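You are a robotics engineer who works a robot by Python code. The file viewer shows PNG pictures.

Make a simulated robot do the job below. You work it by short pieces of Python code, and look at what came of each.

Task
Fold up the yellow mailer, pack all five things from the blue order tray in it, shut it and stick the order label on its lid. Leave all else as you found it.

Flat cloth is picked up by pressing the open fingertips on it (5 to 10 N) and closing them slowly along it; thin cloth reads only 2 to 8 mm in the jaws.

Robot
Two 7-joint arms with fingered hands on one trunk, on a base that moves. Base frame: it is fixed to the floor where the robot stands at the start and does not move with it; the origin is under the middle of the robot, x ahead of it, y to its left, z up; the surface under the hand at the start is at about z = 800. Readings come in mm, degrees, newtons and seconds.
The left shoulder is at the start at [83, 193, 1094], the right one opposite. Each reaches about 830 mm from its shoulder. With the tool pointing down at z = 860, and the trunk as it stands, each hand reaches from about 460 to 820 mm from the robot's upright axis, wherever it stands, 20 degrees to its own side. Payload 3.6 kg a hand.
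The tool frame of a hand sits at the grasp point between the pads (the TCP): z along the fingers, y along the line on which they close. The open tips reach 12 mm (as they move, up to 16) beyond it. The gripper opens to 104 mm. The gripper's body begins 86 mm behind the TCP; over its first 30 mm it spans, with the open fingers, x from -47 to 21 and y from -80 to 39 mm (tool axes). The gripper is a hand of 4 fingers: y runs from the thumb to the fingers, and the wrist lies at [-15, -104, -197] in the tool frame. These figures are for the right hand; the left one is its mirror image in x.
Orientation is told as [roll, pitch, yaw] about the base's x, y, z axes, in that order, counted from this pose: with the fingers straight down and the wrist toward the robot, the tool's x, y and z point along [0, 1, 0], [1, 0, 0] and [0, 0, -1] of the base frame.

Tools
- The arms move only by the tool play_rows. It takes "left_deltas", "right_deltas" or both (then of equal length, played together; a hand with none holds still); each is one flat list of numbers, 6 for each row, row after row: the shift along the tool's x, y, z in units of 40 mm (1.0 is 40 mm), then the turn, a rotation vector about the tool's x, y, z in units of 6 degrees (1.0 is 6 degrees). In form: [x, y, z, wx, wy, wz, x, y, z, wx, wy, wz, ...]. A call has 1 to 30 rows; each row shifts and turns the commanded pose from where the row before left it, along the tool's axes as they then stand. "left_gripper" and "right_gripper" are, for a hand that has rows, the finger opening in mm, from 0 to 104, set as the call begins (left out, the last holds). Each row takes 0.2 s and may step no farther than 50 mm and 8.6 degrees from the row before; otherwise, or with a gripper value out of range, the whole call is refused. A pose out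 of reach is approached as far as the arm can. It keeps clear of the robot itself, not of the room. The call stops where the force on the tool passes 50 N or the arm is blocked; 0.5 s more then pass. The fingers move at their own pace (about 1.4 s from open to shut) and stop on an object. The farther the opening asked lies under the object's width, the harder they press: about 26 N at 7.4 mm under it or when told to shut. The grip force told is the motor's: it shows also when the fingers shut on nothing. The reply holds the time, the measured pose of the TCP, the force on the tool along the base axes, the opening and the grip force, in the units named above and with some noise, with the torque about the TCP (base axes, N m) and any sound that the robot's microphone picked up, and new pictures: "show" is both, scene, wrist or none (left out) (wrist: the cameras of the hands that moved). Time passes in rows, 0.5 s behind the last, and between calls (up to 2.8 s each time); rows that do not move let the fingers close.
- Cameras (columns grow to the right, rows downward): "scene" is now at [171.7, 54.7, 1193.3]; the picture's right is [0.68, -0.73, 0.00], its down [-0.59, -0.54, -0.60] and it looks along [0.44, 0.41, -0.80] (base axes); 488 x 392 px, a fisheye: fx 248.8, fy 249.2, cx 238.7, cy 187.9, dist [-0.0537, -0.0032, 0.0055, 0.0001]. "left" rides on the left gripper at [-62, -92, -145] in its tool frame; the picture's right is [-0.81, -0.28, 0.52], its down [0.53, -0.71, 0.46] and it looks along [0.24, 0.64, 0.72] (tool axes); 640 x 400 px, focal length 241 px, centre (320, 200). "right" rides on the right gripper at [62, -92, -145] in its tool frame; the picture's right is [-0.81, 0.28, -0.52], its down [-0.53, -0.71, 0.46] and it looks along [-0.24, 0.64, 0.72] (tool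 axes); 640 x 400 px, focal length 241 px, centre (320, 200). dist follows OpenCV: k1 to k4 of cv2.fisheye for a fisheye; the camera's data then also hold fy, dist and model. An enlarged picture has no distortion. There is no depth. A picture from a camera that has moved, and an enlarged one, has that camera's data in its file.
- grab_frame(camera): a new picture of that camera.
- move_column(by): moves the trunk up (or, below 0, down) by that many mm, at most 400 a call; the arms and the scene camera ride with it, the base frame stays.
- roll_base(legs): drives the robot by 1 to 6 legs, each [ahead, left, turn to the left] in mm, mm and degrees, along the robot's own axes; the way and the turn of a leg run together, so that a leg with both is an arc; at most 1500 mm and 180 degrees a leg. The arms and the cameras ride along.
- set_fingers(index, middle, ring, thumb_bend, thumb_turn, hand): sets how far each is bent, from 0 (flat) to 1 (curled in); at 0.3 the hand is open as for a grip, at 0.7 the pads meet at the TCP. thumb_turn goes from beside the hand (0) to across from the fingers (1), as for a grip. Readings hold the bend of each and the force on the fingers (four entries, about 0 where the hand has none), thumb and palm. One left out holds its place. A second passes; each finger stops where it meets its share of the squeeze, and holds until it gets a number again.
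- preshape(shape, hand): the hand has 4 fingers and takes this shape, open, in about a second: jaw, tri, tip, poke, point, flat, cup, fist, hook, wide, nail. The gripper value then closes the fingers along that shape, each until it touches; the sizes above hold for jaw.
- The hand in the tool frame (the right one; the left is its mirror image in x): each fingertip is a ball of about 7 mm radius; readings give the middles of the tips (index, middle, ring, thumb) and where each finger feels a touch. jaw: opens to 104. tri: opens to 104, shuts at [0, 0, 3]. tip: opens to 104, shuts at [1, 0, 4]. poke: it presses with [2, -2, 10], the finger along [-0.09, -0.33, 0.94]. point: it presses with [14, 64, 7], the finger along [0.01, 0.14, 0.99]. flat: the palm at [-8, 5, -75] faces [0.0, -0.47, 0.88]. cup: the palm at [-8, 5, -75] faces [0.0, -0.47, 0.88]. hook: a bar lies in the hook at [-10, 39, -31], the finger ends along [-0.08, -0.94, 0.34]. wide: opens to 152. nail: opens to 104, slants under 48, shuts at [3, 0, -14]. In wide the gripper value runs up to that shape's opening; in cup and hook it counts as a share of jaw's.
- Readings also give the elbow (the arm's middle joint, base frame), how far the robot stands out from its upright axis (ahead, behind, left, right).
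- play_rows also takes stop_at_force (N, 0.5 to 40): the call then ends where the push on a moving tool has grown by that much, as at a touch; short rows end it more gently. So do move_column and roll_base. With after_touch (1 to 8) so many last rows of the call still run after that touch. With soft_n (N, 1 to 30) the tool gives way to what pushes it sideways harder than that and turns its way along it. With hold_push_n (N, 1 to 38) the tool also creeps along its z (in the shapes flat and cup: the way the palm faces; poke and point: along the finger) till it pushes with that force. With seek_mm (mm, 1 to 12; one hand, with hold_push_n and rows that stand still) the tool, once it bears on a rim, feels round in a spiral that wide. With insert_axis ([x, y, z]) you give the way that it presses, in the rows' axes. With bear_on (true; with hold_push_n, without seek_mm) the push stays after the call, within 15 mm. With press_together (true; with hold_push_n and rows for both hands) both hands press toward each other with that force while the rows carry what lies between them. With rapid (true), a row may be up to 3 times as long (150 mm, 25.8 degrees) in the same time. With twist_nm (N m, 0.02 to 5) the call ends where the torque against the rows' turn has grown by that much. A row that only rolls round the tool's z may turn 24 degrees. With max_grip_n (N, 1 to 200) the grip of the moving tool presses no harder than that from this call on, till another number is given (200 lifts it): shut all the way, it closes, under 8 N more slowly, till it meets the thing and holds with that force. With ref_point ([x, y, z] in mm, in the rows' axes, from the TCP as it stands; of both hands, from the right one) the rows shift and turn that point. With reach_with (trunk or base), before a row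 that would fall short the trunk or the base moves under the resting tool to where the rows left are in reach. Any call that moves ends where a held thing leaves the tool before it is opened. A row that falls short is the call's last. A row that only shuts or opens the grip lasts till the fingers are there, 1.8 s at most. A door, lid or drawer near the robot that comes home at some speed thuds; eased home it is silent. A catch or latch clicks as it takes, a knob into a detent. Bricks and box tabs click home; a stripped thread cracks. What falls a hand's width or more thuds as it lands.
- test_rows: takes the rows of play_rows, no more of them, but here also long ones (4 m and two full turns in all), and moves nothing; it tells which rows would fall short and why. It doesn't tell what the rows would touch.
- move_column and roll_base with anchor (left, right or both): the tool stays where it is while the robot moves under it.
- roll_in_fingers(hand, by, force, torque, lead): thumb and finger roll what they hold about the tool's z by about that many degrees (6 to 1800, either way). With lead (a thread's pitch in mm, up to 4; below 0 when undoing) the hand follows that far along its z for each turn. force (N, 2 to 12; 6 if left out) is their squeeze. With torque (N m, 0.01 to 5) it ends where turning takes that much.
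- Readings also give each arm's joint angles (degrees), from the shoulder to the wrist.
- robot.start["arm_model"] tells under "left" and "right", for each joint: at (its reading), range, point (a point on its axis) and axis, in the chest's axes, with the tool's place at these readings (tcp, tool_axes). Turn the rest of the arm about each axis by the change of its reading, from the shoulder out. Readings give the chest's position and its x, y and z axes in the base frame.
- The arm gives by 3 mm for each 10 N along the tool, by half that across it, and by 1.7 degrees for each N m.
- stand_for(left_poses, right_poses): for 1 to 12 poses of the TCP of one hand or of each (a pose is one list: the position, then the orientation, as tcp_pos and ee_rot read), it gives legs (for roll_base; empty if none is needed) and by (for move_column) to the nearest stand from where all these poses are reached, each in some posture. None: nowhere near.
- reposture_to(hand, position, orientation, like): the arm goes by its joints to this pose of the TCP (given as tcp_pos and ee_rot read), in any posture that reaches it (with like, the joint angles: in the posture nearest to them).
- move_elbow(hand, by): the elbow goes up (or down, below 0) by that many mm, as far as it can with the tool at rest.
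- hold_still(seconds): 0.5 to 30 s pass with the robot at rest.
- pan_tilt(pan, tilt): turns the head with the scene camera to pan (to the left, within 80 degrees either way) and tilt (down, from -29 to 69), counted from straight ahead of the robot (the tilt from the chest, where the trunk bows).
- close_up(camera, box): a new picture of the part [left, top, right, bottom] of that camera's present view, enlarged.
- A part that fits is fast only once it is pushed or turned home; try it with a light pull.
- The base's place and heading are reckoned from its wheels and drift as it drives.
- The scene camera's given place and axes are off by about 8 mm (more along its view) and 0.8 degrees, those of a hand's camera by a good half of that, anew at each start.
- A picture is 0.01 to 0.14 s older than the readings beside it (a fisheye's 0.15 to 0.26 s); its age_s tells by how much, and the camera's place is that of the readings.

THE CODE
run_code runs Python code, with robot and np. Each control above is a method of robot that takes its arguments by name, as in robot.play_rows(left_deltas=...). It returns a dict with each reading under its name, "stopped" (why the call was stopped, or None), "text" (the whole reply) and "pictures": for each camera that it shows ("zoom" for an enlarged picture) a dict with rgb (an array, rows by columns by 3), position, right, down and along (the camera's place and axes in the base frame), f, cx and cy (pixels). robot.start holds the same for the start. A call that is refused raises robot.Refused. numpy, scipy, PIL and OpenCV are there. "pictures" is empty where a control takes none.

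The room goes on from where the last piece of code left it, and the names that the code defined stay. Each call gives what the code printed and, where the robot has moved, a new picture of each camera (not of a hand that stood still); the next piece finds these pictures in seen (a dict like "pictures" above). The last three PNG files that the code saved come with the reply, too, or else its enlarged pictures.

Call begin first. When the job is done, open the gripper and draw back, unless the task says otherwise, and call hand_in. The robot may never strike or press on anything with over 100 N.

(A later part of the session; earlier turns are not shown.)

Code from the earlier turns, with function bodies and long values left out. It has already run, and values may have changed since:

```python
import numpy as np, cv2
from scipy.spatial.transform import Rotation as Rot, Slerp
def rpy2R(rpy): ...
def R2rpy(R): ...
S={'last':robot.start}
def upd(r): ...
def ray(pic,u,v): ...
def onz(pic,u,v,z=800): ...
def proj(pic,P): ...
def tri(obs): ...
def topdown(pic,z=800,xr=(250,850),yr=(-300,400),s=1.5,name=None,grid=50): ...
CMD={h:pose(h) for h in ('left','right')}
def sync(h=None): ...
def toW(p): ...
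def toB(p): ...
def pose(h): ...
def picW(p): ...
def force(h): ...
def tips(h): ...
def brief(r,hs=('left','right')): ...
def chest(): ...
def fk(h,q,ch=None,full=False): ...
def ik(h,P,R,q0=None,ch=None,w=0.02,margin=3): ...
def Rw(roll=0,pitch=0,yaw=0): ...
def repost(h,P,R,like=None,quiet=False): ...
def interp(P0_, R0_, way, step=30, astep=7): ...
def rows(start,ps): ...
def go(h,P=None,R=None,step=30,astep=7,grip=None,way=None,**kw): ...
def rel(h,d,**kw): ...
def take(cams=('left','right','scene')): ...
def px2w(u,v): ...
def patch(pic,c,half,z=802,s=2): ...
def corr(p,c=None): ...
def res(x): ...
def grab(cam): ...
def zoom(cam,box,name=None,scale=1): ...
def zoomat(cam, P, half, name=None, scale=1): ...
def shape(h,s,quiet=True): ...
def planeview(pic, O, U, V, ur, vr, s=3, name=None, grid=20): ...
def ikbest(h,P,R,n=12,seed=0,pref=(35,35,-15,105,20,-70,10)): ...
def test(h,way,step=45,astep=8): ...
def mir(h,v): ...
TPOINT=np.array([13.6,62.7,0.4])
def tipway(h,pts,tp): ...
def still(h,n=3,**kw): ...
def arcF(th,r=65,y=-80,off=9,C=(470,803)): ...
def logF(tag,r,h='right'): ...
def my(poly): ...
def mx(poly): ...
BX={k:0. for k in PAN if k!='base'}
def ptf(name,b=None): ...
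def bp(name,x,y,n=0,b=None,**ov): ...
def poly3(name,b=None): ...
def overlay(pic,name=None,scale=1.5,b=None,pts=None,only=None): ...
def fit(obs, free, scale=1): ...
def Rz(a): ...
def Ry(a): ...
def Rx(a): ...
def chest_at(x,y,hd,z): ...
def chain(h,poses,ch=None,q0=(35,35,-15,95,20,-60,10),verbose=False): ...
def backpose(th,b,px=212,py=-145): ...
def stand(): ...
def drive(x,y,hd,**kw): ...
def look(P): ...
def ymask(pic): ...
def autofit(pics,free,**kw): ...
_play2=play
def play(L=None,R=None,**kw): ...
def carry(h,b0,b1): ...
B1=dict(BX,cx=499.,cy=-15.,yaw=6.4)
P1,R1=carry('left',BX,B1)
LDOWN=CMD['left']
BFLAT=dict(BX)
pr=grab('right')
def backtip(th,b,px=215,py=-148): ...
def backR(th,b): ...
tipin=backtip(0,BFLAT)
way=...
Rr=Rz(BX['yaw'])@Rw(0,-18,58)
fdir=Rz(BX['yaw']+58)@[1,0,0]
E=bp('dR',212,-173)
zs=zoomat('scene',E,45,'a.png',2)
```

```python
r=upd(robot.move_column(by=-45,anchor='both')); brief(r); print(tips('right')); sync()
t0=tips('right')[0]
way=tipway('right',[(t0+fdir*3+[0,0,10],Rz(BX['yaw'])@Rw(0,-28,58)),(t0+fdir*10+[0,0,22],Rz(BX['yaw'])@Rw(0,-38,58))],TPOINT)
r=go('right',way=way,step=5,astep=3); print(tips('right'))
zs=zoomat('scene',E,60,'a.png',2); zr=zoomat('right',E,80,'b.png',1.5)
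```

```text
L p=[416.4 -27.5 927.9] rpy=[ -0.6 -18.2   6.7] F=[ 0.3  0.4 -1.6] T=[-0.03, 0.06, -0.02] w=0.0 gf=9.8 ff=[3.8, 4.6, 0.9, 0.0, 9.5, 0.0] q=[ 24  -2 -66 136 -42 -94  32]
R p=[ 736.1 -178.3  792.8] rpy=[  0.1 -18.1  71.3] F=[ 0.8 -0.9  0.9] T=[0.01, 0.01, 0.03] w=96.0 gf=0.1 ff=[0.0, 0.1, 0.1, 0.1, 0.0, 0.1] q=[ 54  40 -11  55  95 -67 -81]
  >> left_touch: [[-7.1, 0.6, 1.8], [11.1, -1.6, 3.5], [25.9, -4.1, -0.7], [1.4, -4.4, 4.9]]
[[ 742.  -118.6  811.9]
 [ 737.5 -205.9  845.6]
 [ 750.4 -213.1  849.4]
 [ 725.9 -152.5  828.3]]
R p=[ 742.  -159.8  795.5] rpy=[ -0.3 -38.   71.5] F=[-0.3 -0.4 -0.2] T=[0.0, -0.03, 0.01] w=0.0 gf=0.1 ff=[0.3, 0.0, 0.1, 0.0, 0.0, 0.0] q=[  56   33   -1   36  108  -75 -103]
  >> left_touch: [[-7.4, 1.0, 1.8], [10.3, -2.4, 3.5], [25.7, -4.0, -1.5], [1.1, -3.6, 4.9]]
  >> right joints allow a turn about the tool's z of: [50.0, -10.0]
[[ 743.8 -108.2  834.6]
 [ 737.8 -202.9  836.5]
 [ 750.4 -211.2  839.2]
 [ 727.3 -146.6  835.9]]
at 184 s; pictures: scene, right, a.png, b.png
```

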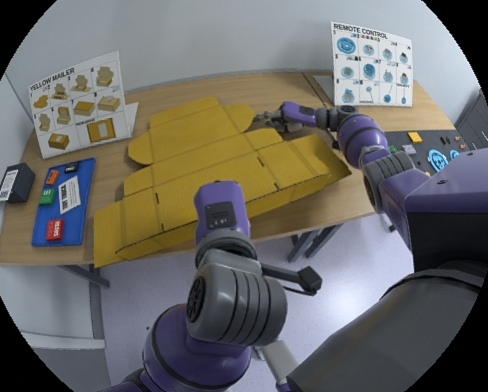

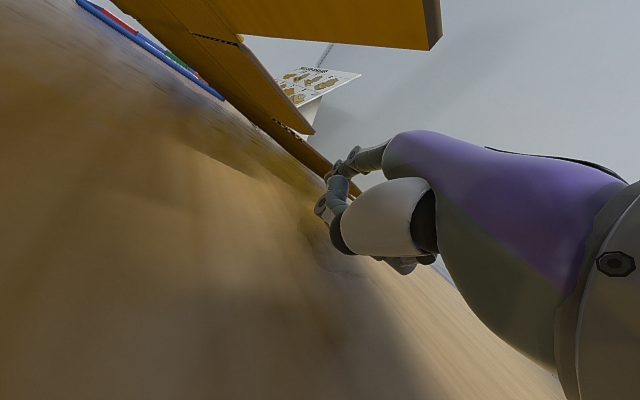

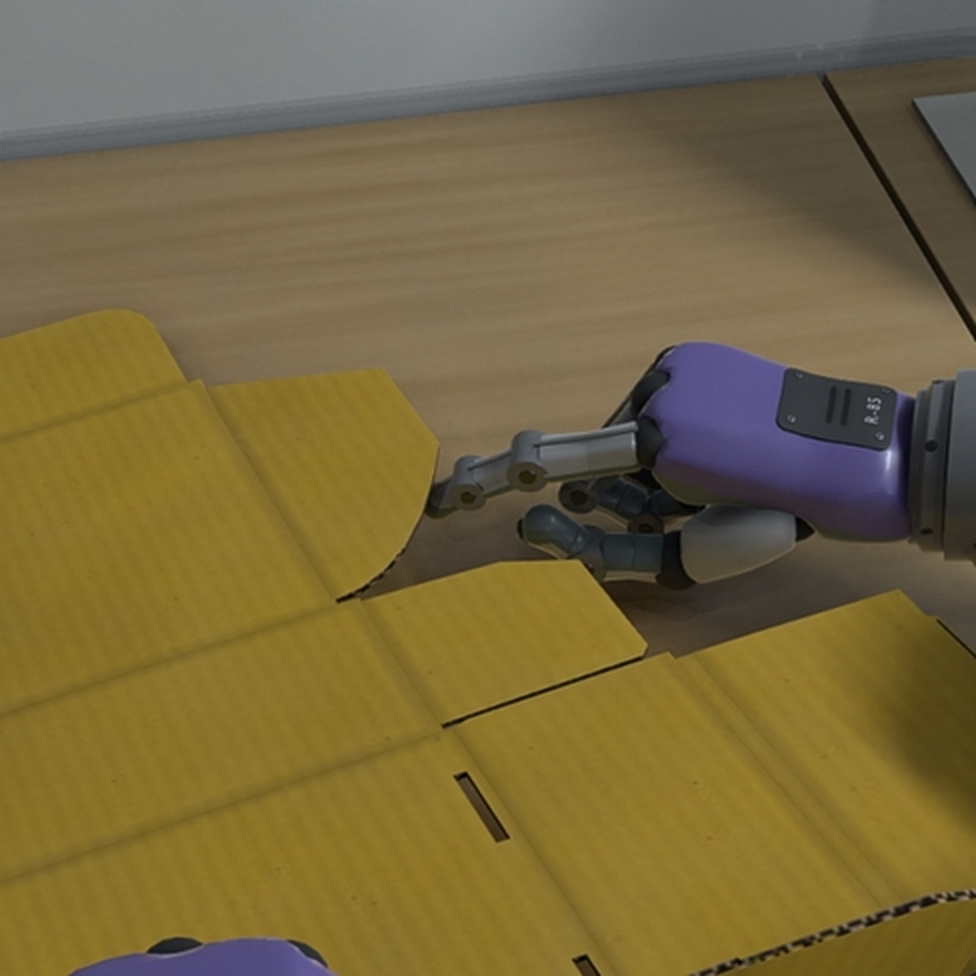

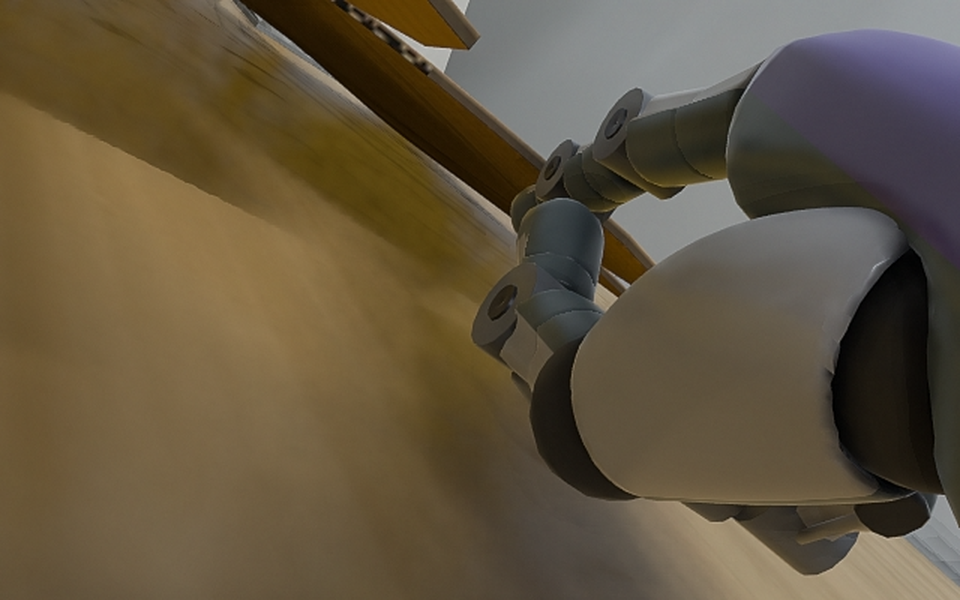

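```python
t0=tips('right')[0]
go('right',way=tipway('right',[(t0-fdir*14+[0,0,-3],Rz(BX['yaw'])@Rw(0,-32,58)),(t0-fdir*50+[0,0,10],Rz(BX['yaw'])@Rw(0,-25,58)),(t0-fdir*70+[0,0,100],Rw(0,-15,50))],TPOINT),step=8)
BX['yaw']=18; BX['cy']+=8
pr=grab('right'); zs=zoomat('scene',[540,-15,820],145); autofit([zs,pr],['cx','cy','yaw','z','pitch','roll'],only=['iL','iR','dL','dR','T','eBL','eBR'],rng=(25,14,8,4)); overlay(zs,'a.png',2.5)
```

```text
R p=[ 691.5 -230.7  919.2] rpy=[ -0.3 -14.8  50.1] F=[-0.8 -0.7  0.6] T=[-0.04, 0.0, -0.02] w=0.0 gf=0.0 ff=[0.0, 0.1, 0.1, 0.0, 0.1, 0.0] q=[ 25  61   6  99  86 -52 -31]
  >> left_touch: [[-7.0, 1.4, 2.1], [9.7, -1.6, 2.0], [26.9, -5.2, -1.1], [0.2, -4.3, 3.5]]
  >> right joints allow a turn about the tool's z of: [110.0, -150.0]
{'cx': 492.7, 'cy': 0.4, 'yaw': 16.5, 'z': 860.1, 'pitch': 8.8, 'roll': -0.2} n 259 med 0.93
at 189 s; pictures: scene, right, a.png
```

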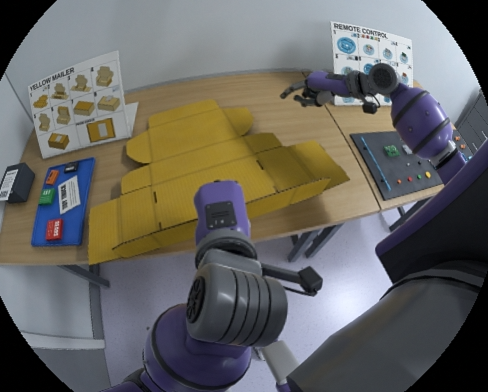

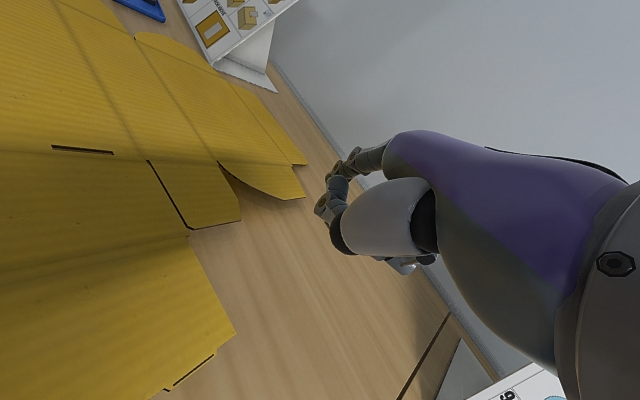

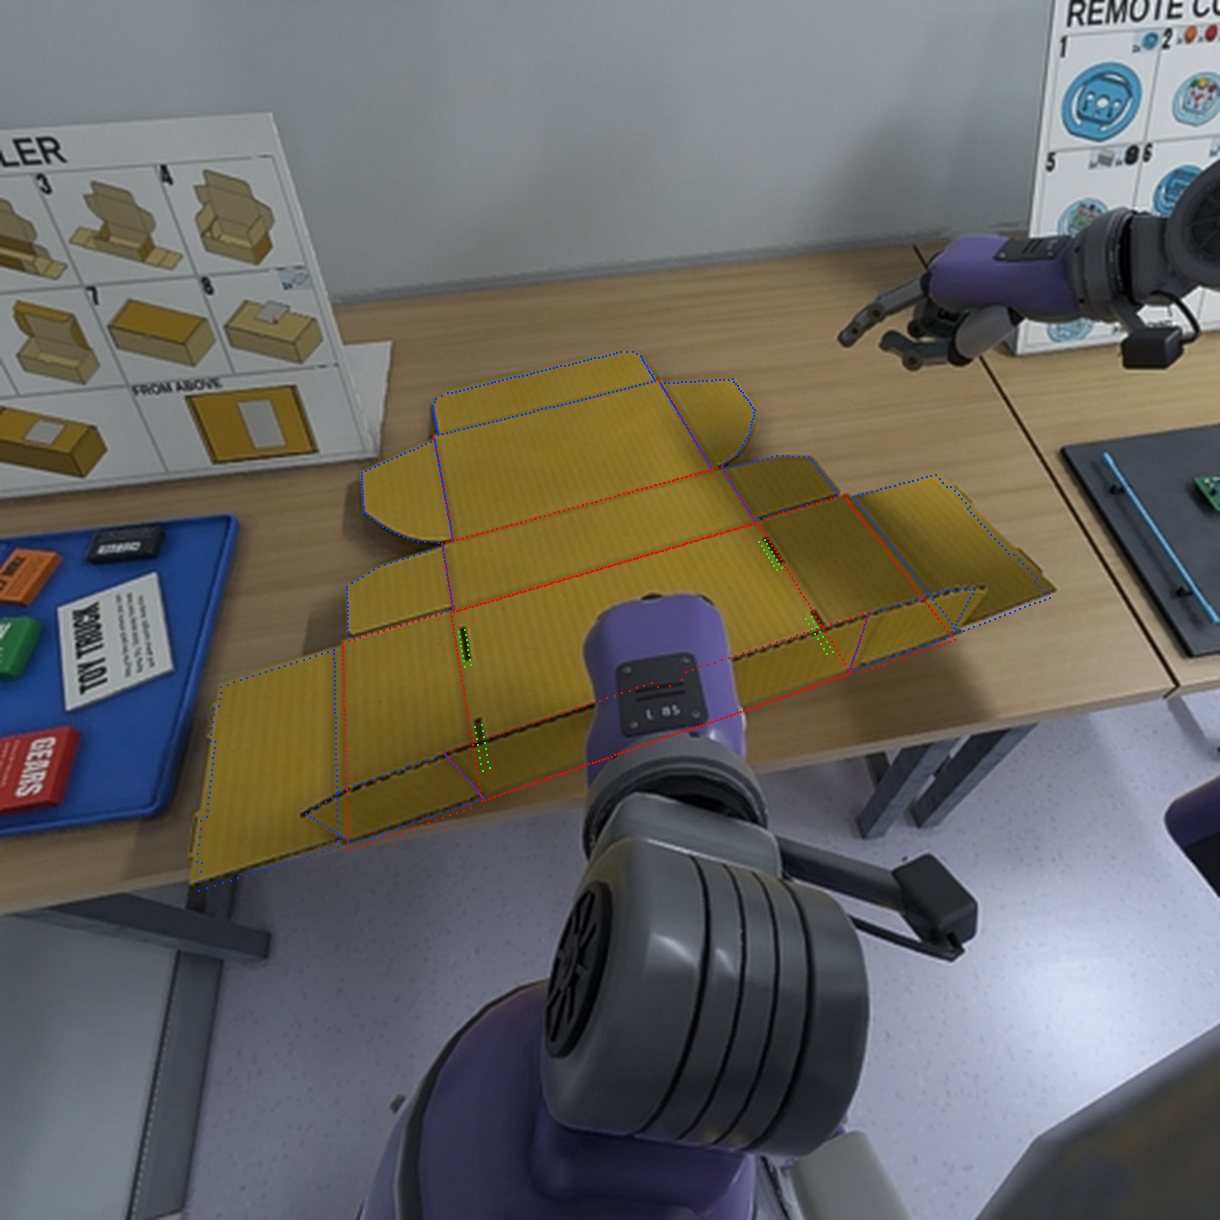

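```python
go('left',LDOWN[0]+[1,0,-1.5],step=10)
BX.update(z=802.3,pitch=0.,roll=0.)
zs=zoomat('scene',[540,-15,820],145); FLAPS=['iL','iR','dL','dR','T','eBL','eBR']; autofit([zs],['cx','cy','yaw'],only=FLAPS)
C=bp('base',150,-70,0); Rr=Rw(0,-5,35); print(C)
go('right',way=tipway('right',[(C+[0,0,70],Rr),(C+[0,0,18],Rr)],TPOINT))
go('right',CMD['right'][0]-[0,0,14],step=3,stop_at_force=2,low=True); print(tips('right'))
```

```text
L p=[412.5 -28.8 844.8] rpy=[ -0.5 -18.3   6.7] F=[-0.   0.2  2.1] T=[0.0, 0.0, -0.01] w=0.0 gf=10.2 ff=[4.7, 4.3, 0.8, 0.1, 9.2, 0.0] q=[ 20   7 -66 127 -43 -80  45]
  >> left_touch: [[-6.7, -0.4, 3.9], [9.5, -3.2, 3.0], [26.8, -5.7, -1.6], [0.7, -4.2, 3.2]]
  >> left joints allow a turn about the tool's z of: [300.0, -10.0]
{'cx': 494.8, 'cy': 0.9, 'yaw': 17.1} n 170 med 1.16
[658.7 -22.  802.3]
R p=[614.9 -69.5 814.8] rpy=[-0.2 -4.8 34.9] F=[ 0.8 -0.5 -0.5] T=[0.01, -0.03, 0.03] w=0.0 gf=0.2 ff=[0.0, 0.0, 0.0, 0.0, 0.0, 0.1] q=[ 33  40 -21 115  28 -63  20]
  >> left_touch: [[-7.1, -0.7, 2.2], [9.5, -3.1, 3.0], [26.9, -5.9, -1.0], [1.6, -4.2, 2.9]]
  >> right joints allow a turn about the tool's z of: [60.0, -200.0]
STOPPED: stopped in row 5 (right hand): the force on the tool changed by as much as was asked; the commanded pose now lies on the row's line, as far along as the tool got
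R p=[614.9 -70.6 802.8] rpy=[-0.2 -5.  34.9] F=[ 0.  -0.2  1.5] T=[0.05, -0.08, -0.01] w=0.0 gf=0.1 ff=[1.3, 0.0, 0.0, 0.0, 0.1, 0.0] q=[ 32  40 -22 114  27 -61  19]
  >> left_touch: [[-7.5, -0.4, 2.7], [10.2, -2.1, 2.9], [25.8, -5.7, -1.5], [0.4, -4.4, 3.1]]
  >> right_touch: [[13.8, 62.9, 4.6], -, -, -]
  >> right joints allow a turn about the tool's z of: [60.0, -200.0]
  >> stopped in row 5 (right hand): the force on the tool changed by as much as was asked; the commanded pose now lies on the row's line, as far along as the tool got
[[658.7 -22.7 808.2]
 [609.8 -86.1 860.1]
 [616.7 -99.  864.5]
 [628.  -39.3 832.4]]
at 196 s; pictures: scene, right, left, 222_zoom.png
```

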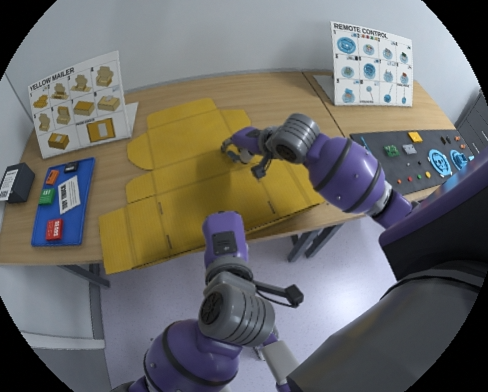

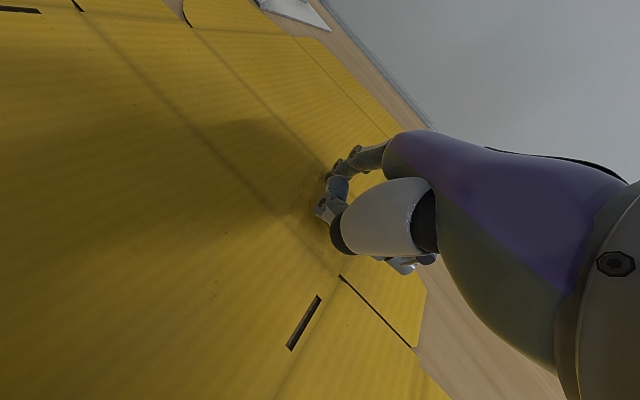

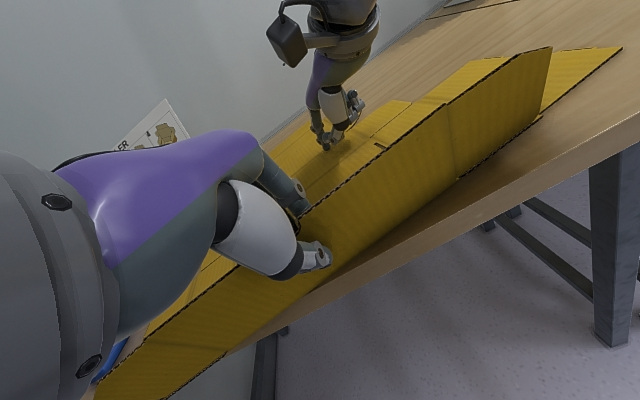

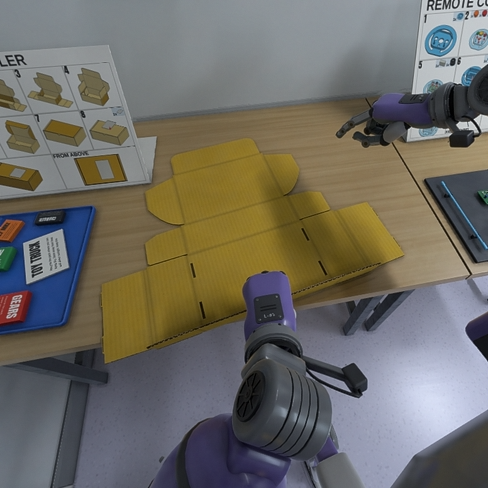

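```python
piv=np.array([412.,-29,0]); p,R=CMD['right']; p=p-[0,0,0.9]; t=p+R@TPOINT; pl,Rl=CMD['left']
Rs=[(p,R)]+[(piv+Rz(-a)@(t-piv)-R@TPOINT,R) for a in np.arange(1,15)]
Ls=[(pl,Rl)]+[(pl,Rz(-a*0.3)@Rl) for a in np.arange(1,15)]
play(Ls,Rs,low=True)
go('right',CMD['right'][0]+[0,-60,80])
c=piv+Rz(-13)@(np.array([BX['cx'],BX['cy'],0])-piv); BX.update(cx=c[0],cy=c[1],yaw=BX['yaw']-13)
zs=zoomat('scene',[540,-15,820],145); autofit([zs],['cx','cy','yaw'],only=FLAPS,rng=(25,14,8,4)); overlay(zs,'a.png',2.5)
```

```text
L p=[411.6 -28.1 844.8] rpy=[ -0.5 -18.2   2.5] F=[-0.3  0.8 -0.6] T=[0.05, -0.02, 0.05] w=0.0 gf=9.6 ff=[5.6, 3.2, 0.2, 0.1, 9.0, 0.0] q=[ 22   9 -66 129 -38 -78  42]
R p=[ 608.9 -129.   802.1] rpy=[-0.1 -5.2 34.9] F=[0.2 1.2 1.4] T=[0.09, -0.07, 0.01] w=96.1 gf=0.0 ff=[2.1, 0.0, 0.0, 0.0, 0.0, 0.0] q=[ 24  49 -15 116  34 -54  17]
  >> left_touch: [[-6.3, 1.2, 2.4], [9.6, -3.1, 3.6], -, [1.3, -3.8, 4.0]]
  >> right_touch: [[13.1, 61.9, 4.4], -, -, -]
  >> left joints allow a turn about the tool's z of: [300.0, -10.0]
  >> right joints allow a turn about the tool's z of: [110.0, -200.0]
R p=[ 610.2 -188.8  882.7] rpy=[-0.2 -4.9 34.9] F=[ 0.1 -0.1 -0.6] T=[-0.01, -0.04, 0.02] w=96.1 gf=0.0 ff=[0.0, 0.0, 0.0, 0.0, 0.0, 0.0] q=[ 13  65   2 123  51 -54  18]
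  >> left_touch: [[-6.4, 1.2, 3.3], [10.7, -2.6, 2.7], -, [1.2, -3.8, 4.2]]
  >> right joints allow a turn about the tool's z of: [70.0, -200.0]
{'cx': 497.8, 'cy': -4.5, 'yaw': 5.6} n 31 med 2.57
at 201 s; pictures: scene, right, left, a.png
```

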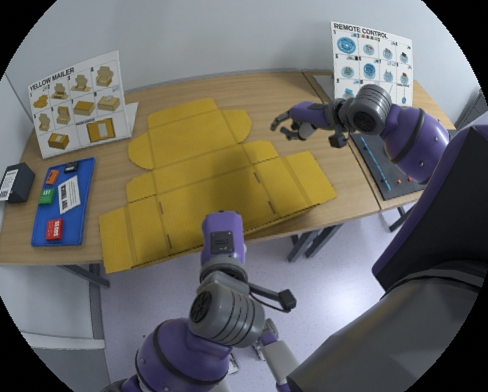

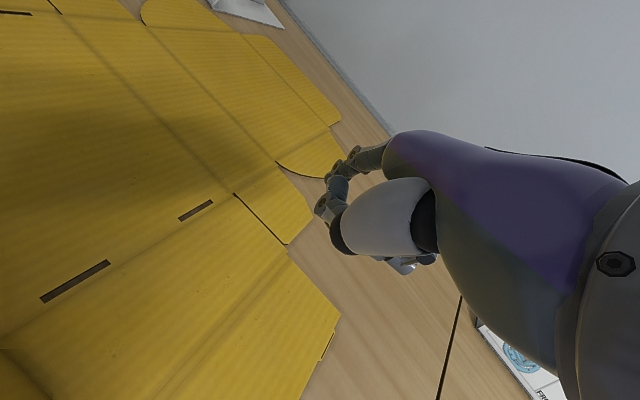

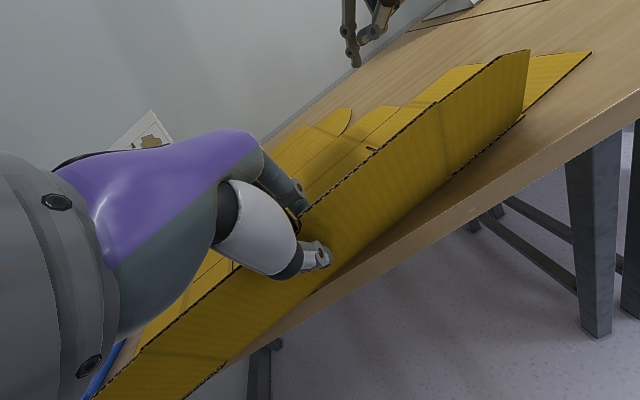

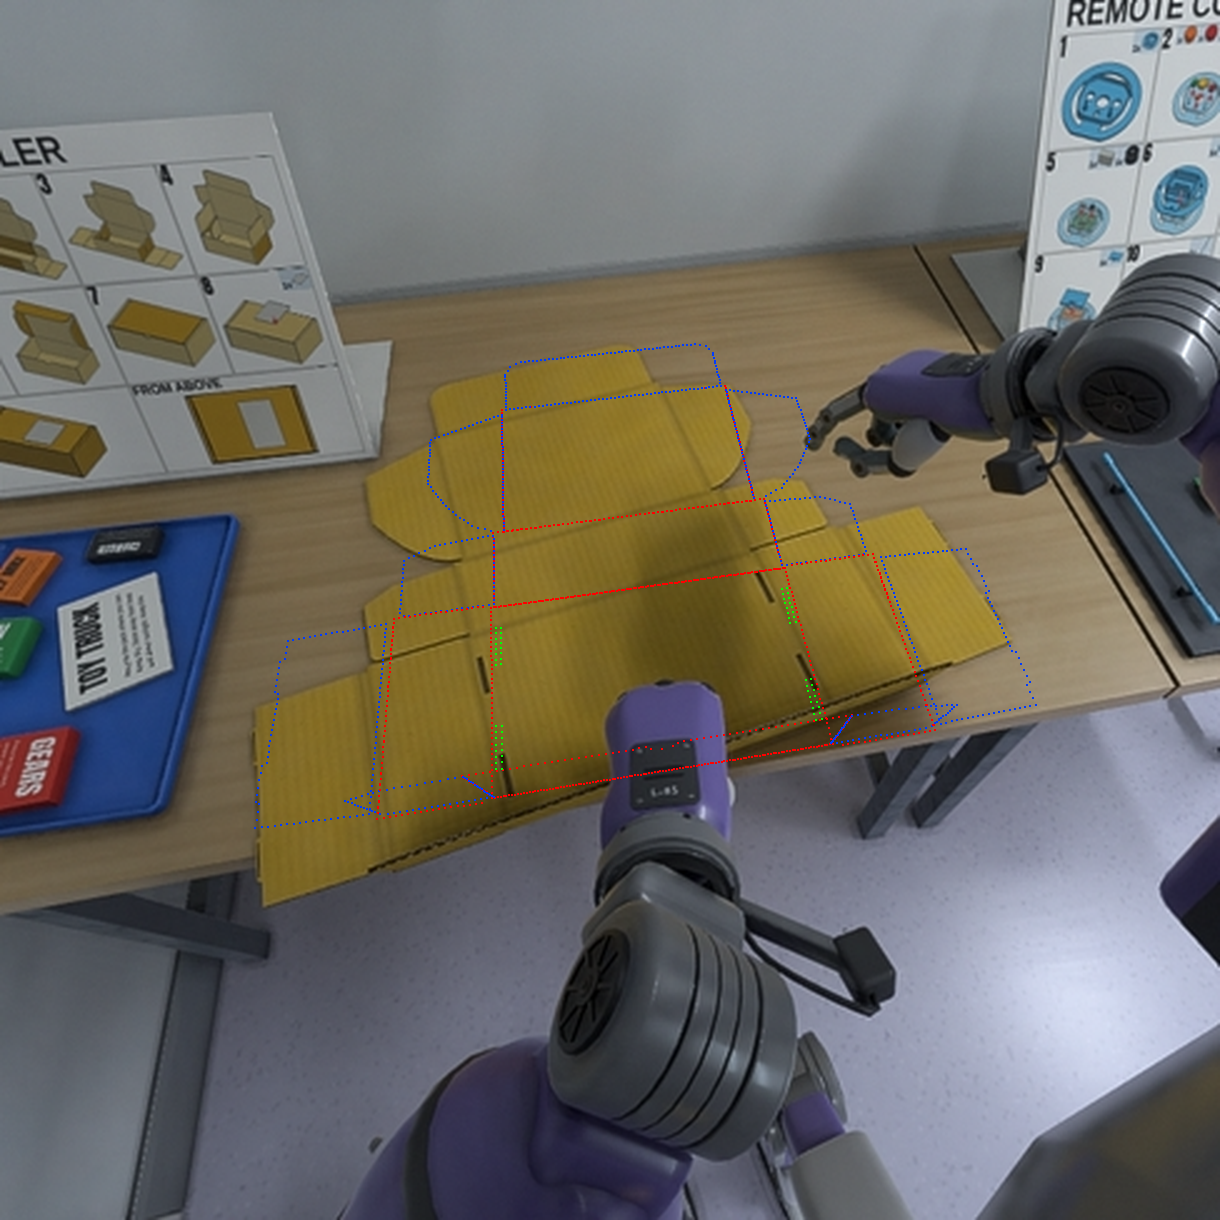

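```python
BX.update(cx=494.8,cy=0.9,yaw=17.0,F=80); autofit([zs],['cx','cy','yaw'],only=FLAPS)
C=bp('base',-66,-106,28); Rr=Rw(0,0,75); print(C)
go('right',way=tipway('right',[(C+[25,-10,85],Rr),(C+[6,0,60],Rr),(C,Rr)],TPOINT))
p,R=CMD['right']; t=p+R@TPOINT
play(None,[(piv+Rz(-a)@(t-piv)-R@TPOINT,R) for a in np.arange(1,17)])
c=piv+Rz(-11)@(np.array([BX['cx'],BX['cy'],0])-piv); BX.update(cx=c[0],cy=c[1],yaw=BX['yaw']-11)
zs=zoomat('scene',[540,-15,820],145); overlay(zs,'a.png',2.5)
```

```text
{'cx': 495.0, 'cy': -0.1, 'yaw': 16.7} n 171 med 1.04
[ 462.2 -120.5  830.3]
R p=[ 460.  -184.1  830.6] rpy=[ 0.2  0.  75. ] F=[0.2 0.2 0.9] T=[-0.02, 0.02, 0.0] w=96.1 gf=0.1 ff=[0.0, 0.0, 0.1, 0.0, 0.7, 0.1] q=[-16  65  15 132  75 -48 -31]
  >> left_touch: [[-7.1, 0.1, 3.6], [11.0, -2.7, 4.1], [26.8, -6.1, -0.3], [1.9, -4.1, 2.8]]
  >> right_touch: [-, -, -, [24.6, 5.4, -24.9]]
  >> right joints allow a turn about the tool's z of: [40.0, -200.0]
R p=[ 433.  -193.4  830.4] rpy=[ 0.2  0.  74.9] F=[ 1.1  0.4 -0.2] T=[-0.0, 0.03, -0.02] w=96.1 gf=0.0 ff=[0.1, 0.1, 0.0, 0.0, 1.2, 0.0] q=[-26  60  22 136  74 -50 -34]
  >> left_touch: [[-5.9, -2.0, 2.5], [10.9, -3.0, 2.8], [28.4, -3.9, 0.3], [0.3, -6.2, 2.4]]
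  >> right_touch: [-, -, -, [25.3, 6.5, -24.4]]
  >> right joints allow a turn about the tool's z of: [30.0, -230.0]
at 208 s; pictures: scene, right, a.png
```

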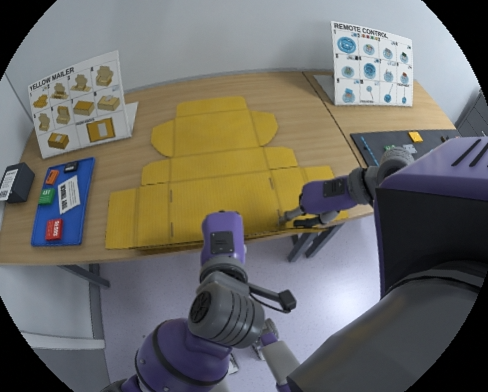

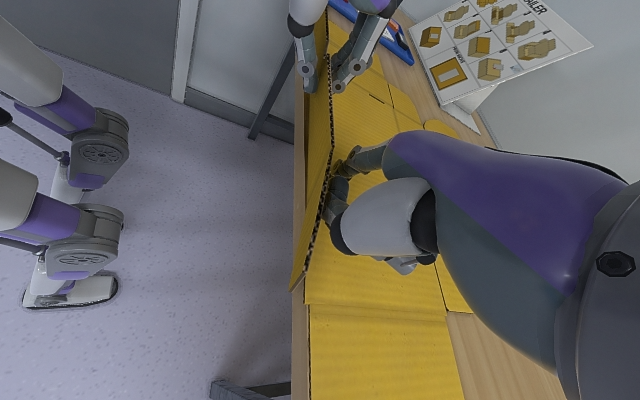

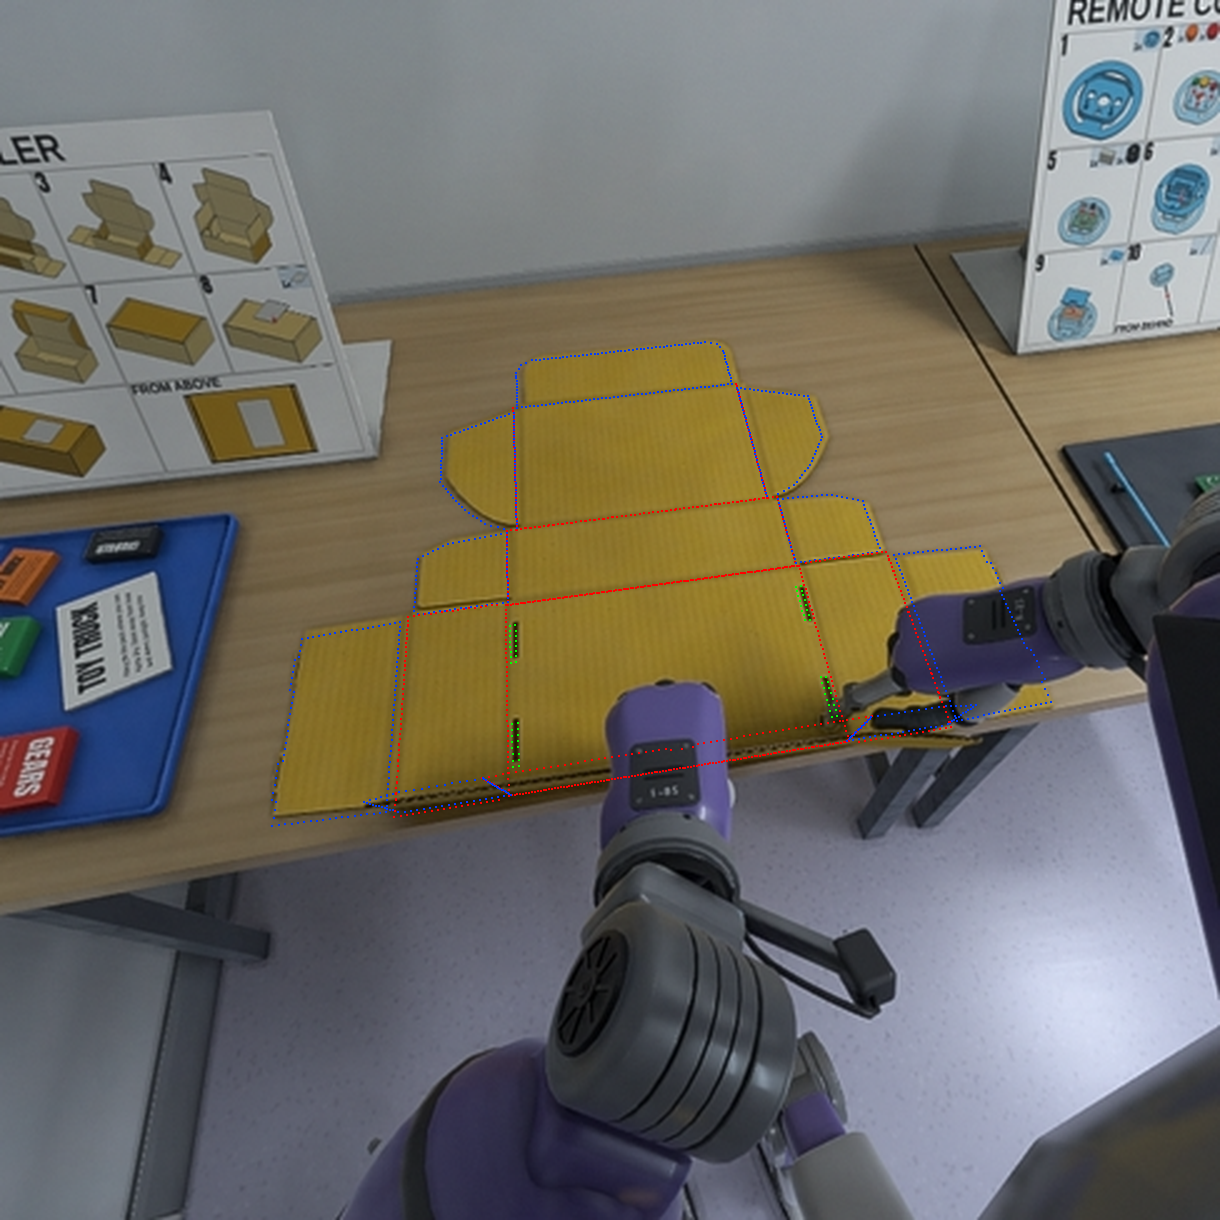

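```python
go('right',way=[(CMD['right'][0]+[22,0,3],None),(CMD['right'][0]+[40,-10,80],None),([640,-290,920],Rw(0,-20,55))])
zs=zoomat('scene',[540,-15,820],145); autofit([zs],['cx','cy','yaw'],only=FLAPS); BFLAT=dict(BX)
still('left',3,grip=0,max_grip_n=20); LDOWN=CMD['left']
pl,Rl=LDOWN; M=Rz(BX['yaw'])@Rx(-10)@Rz(-BX['yaw'])
go('left',pl+[3,9,68],M@Rl,step=6,astep=1.5)
BX.update(z=802.3+58,pitch=6.,roll=-9.)
pr=grab('right'); zs=zoomat('scene',[540,-15,820],145); overlay(zs,'b.png',2); autofit([zs,pr],['cx','cy','yaw','z','pitch','roll'],only=FLAPS,rng=(25,14,8,4)); overlay(zs,'a.png',2.5)
print('dust flap edge',bp('dR',212,-174),bp('dR',229,-183),'ear corner',bp('eBR',142.5,-199.5),'side corner',bp('iR',76,-287))
```

```text
R p=[ 641.5 -288.   918.5] rpy=[  0.2 -19.9  55.1] F=[0.9 0.2 1.7] T=[-0.0, -0.01, 0.02] w=96.1 gf=0.0 ff=[0.1, 0.0, 0.1, 0.0, 0.1, 0.0] q=[ -2  62  29 100 108 -52 -54]
  >> left_touch: [[-6.3, 0.3, 2.8], [10.1, -2.7, 3.0], [26.3, -4.9, -1.2], [0.5, -3.9, 3.7]]
  >> right joints allow a turn about the tool's z of: [180.0, -150.0]
  (resync right by 2.9 mm 0.3 deg)
{'cx': 498.0, 'cy': -7.0, 'yaw': 12.1} n 173 med 1.0
L p=[412.  -29.3 843.6] rpy=[ -0.3 -18.2   2.6] F=[ 0.4 -0.5 -0.3] T=[0.0, 0.0, -0.07] w=0.0 gf=20.4 ff=[7.7, 6.6, 3.5, 0.0, 17.9, 0.1] q=[ 21   9 -66 128 -38 -78  42]
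  >> left_mean force: [0.48, 0.11, -0.1]
  >> left_touch: [[-5.6, 0.0, 2.3], [10.0, -1.9, 2.9], [25.9, -5.4, -0.2], [0.9, -3.2, 2.9]]
  >> right_mean force: [-0.07, -0.29, 0.09]
  >> left joints allow a turn about the tool's z of: [300.0, -10.0]
L p=[415.7 -19.3 911.4] rpy=[-10.8 -19.5   5.8] F=[ 0.2 -0.5 -1.7] T=[0.03, 0.03, -0.03] w=0.0 gf=19.9 ff=[9.1, 5.9, 2.0, 0.0, 17.0, 0.0] q=[ 23   8 -61 141 -29 -82  39]
  >> left_touch: [[-6.2, 0.4, 3.1], [9.6, -2.9, 3.2], [24.6, -7.4, -1.9], [0.8, -4.3, 3.7]]
  >> left joints allow a turn about the tool's z of: [320.0, -10.0]
{'cx': 496.3, 'cy': 7.9, 'yaw': 17.8, 'z': 852.9, 'pitch': 6.0, 'roll': -7.7} n 281 med 0.86
dust flap edge [752.  -91.3 854. ] [770.9 -94.6 853.4] ear corner [ 694.2 -136.3  864.6] side corner [ 658.8 -238.7  883.1]
at 214 s; pictures: scene, right, left, b.png, a.png
```

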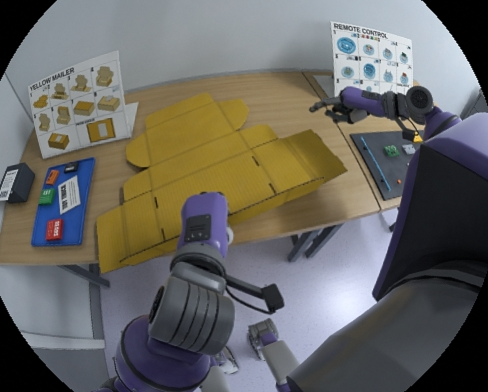

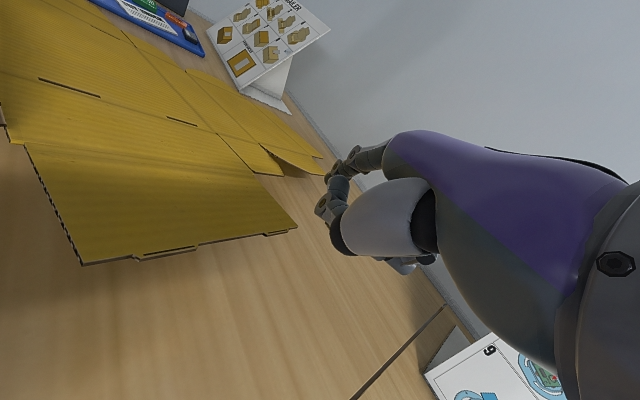

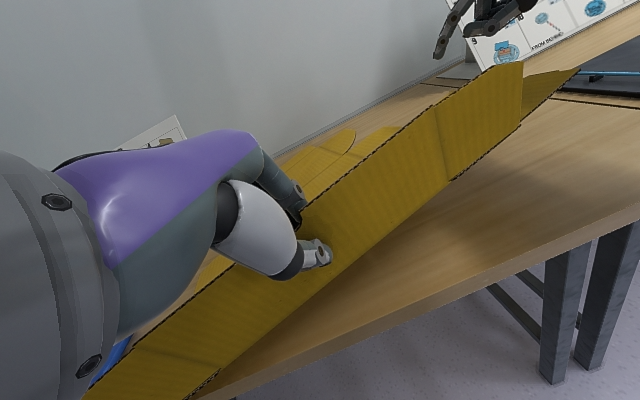

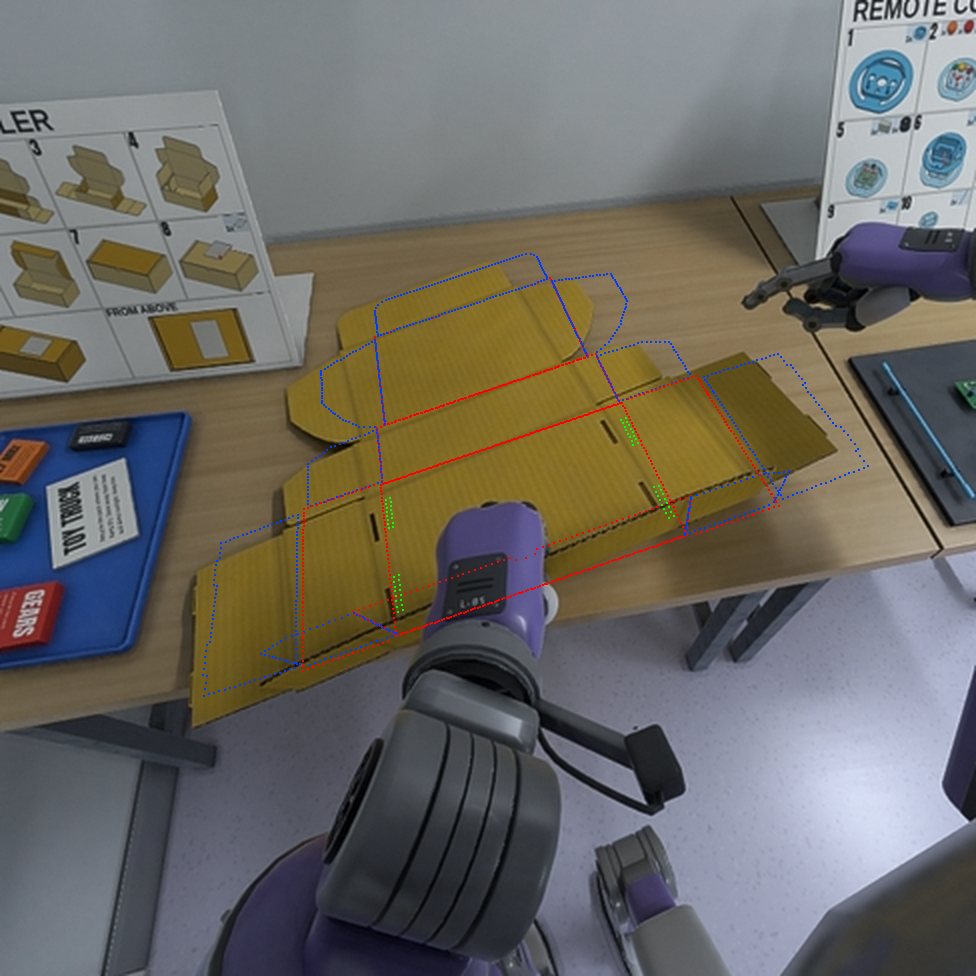

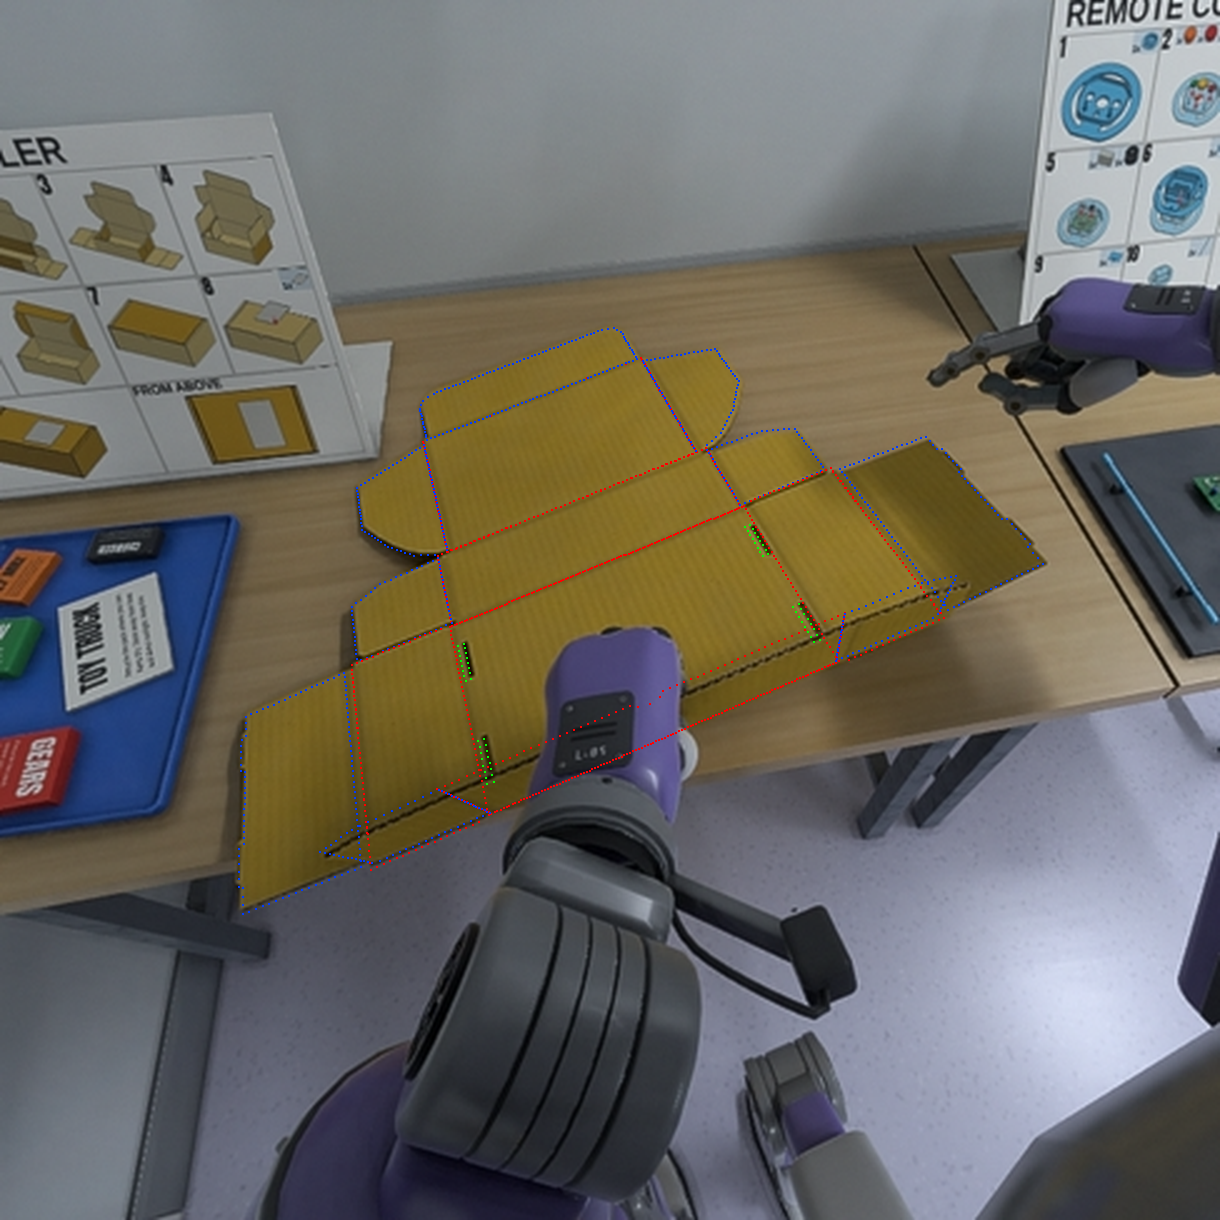

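```python
pl,Rl=CMD['left']
go('left',pl+[0,0,3],Rz(-14)@Rl,astep=1.5)
c=pl+Rz(-12)@(np.array([BX['cx'],BX['cy'],0])-pl); BX.update(cx=c[0],cy=c[1],yaw=BX['yaw']-12)
pr=grab('right'); zs=zoomat('scene',[540,-15,820],145); overlay(zs,'b.png',2)
try: autofit([zs,pr],['cx','cy','yaw','z','pitch','roll'],only=FLAPS,rng=(25,14,8,4))
except Exception as e: print(e)
overlay(zs,'b.png',2.5)
print('dust flap edge',bp('dR',212,-174),bp('dR',229,-183),'ear corner',bp('eBR',142.5,-199.5),'side corner',bp('iR',76,-287))
```

```text
L p=[414.7 -20.1 915.7] rpy=[-11.  -19.5  -7.6] F=[ 0.3 -0.1 -1.1] T=[0.04, 0.06, 0.06] w=0.0 gf=19.9 ff=[12.7, 5.2, 1.7, 0.0, 19.8, 0.1] q=[ 28  15 -56 143 -10 -78  33]
  >> left_touch: [[-9.0, 0.8, 3.4], [8.9, -3.1, 3.1], [26.2, -6.9, -2.4], [-0.5, -3.9, 3.3]]
  >> left joints allow a turn about the tool's z of: [320.0, -30.0]
{'cx': 499.7, 'cy': -15.0, 'yaw': 4.2, 'z': 856.5, 'pitch': 6.7, 'roll': -6.9} n 268 med 0.96
dust flap edge [ 724.9 -171.5  852.2] [ 742.5 -179.2  851.3] ear corner [ 658.3 -201.8  863.4] side corner [ 600.1 -293.3  881.6]
at 216 s; pictures: scene, left, b.png
```

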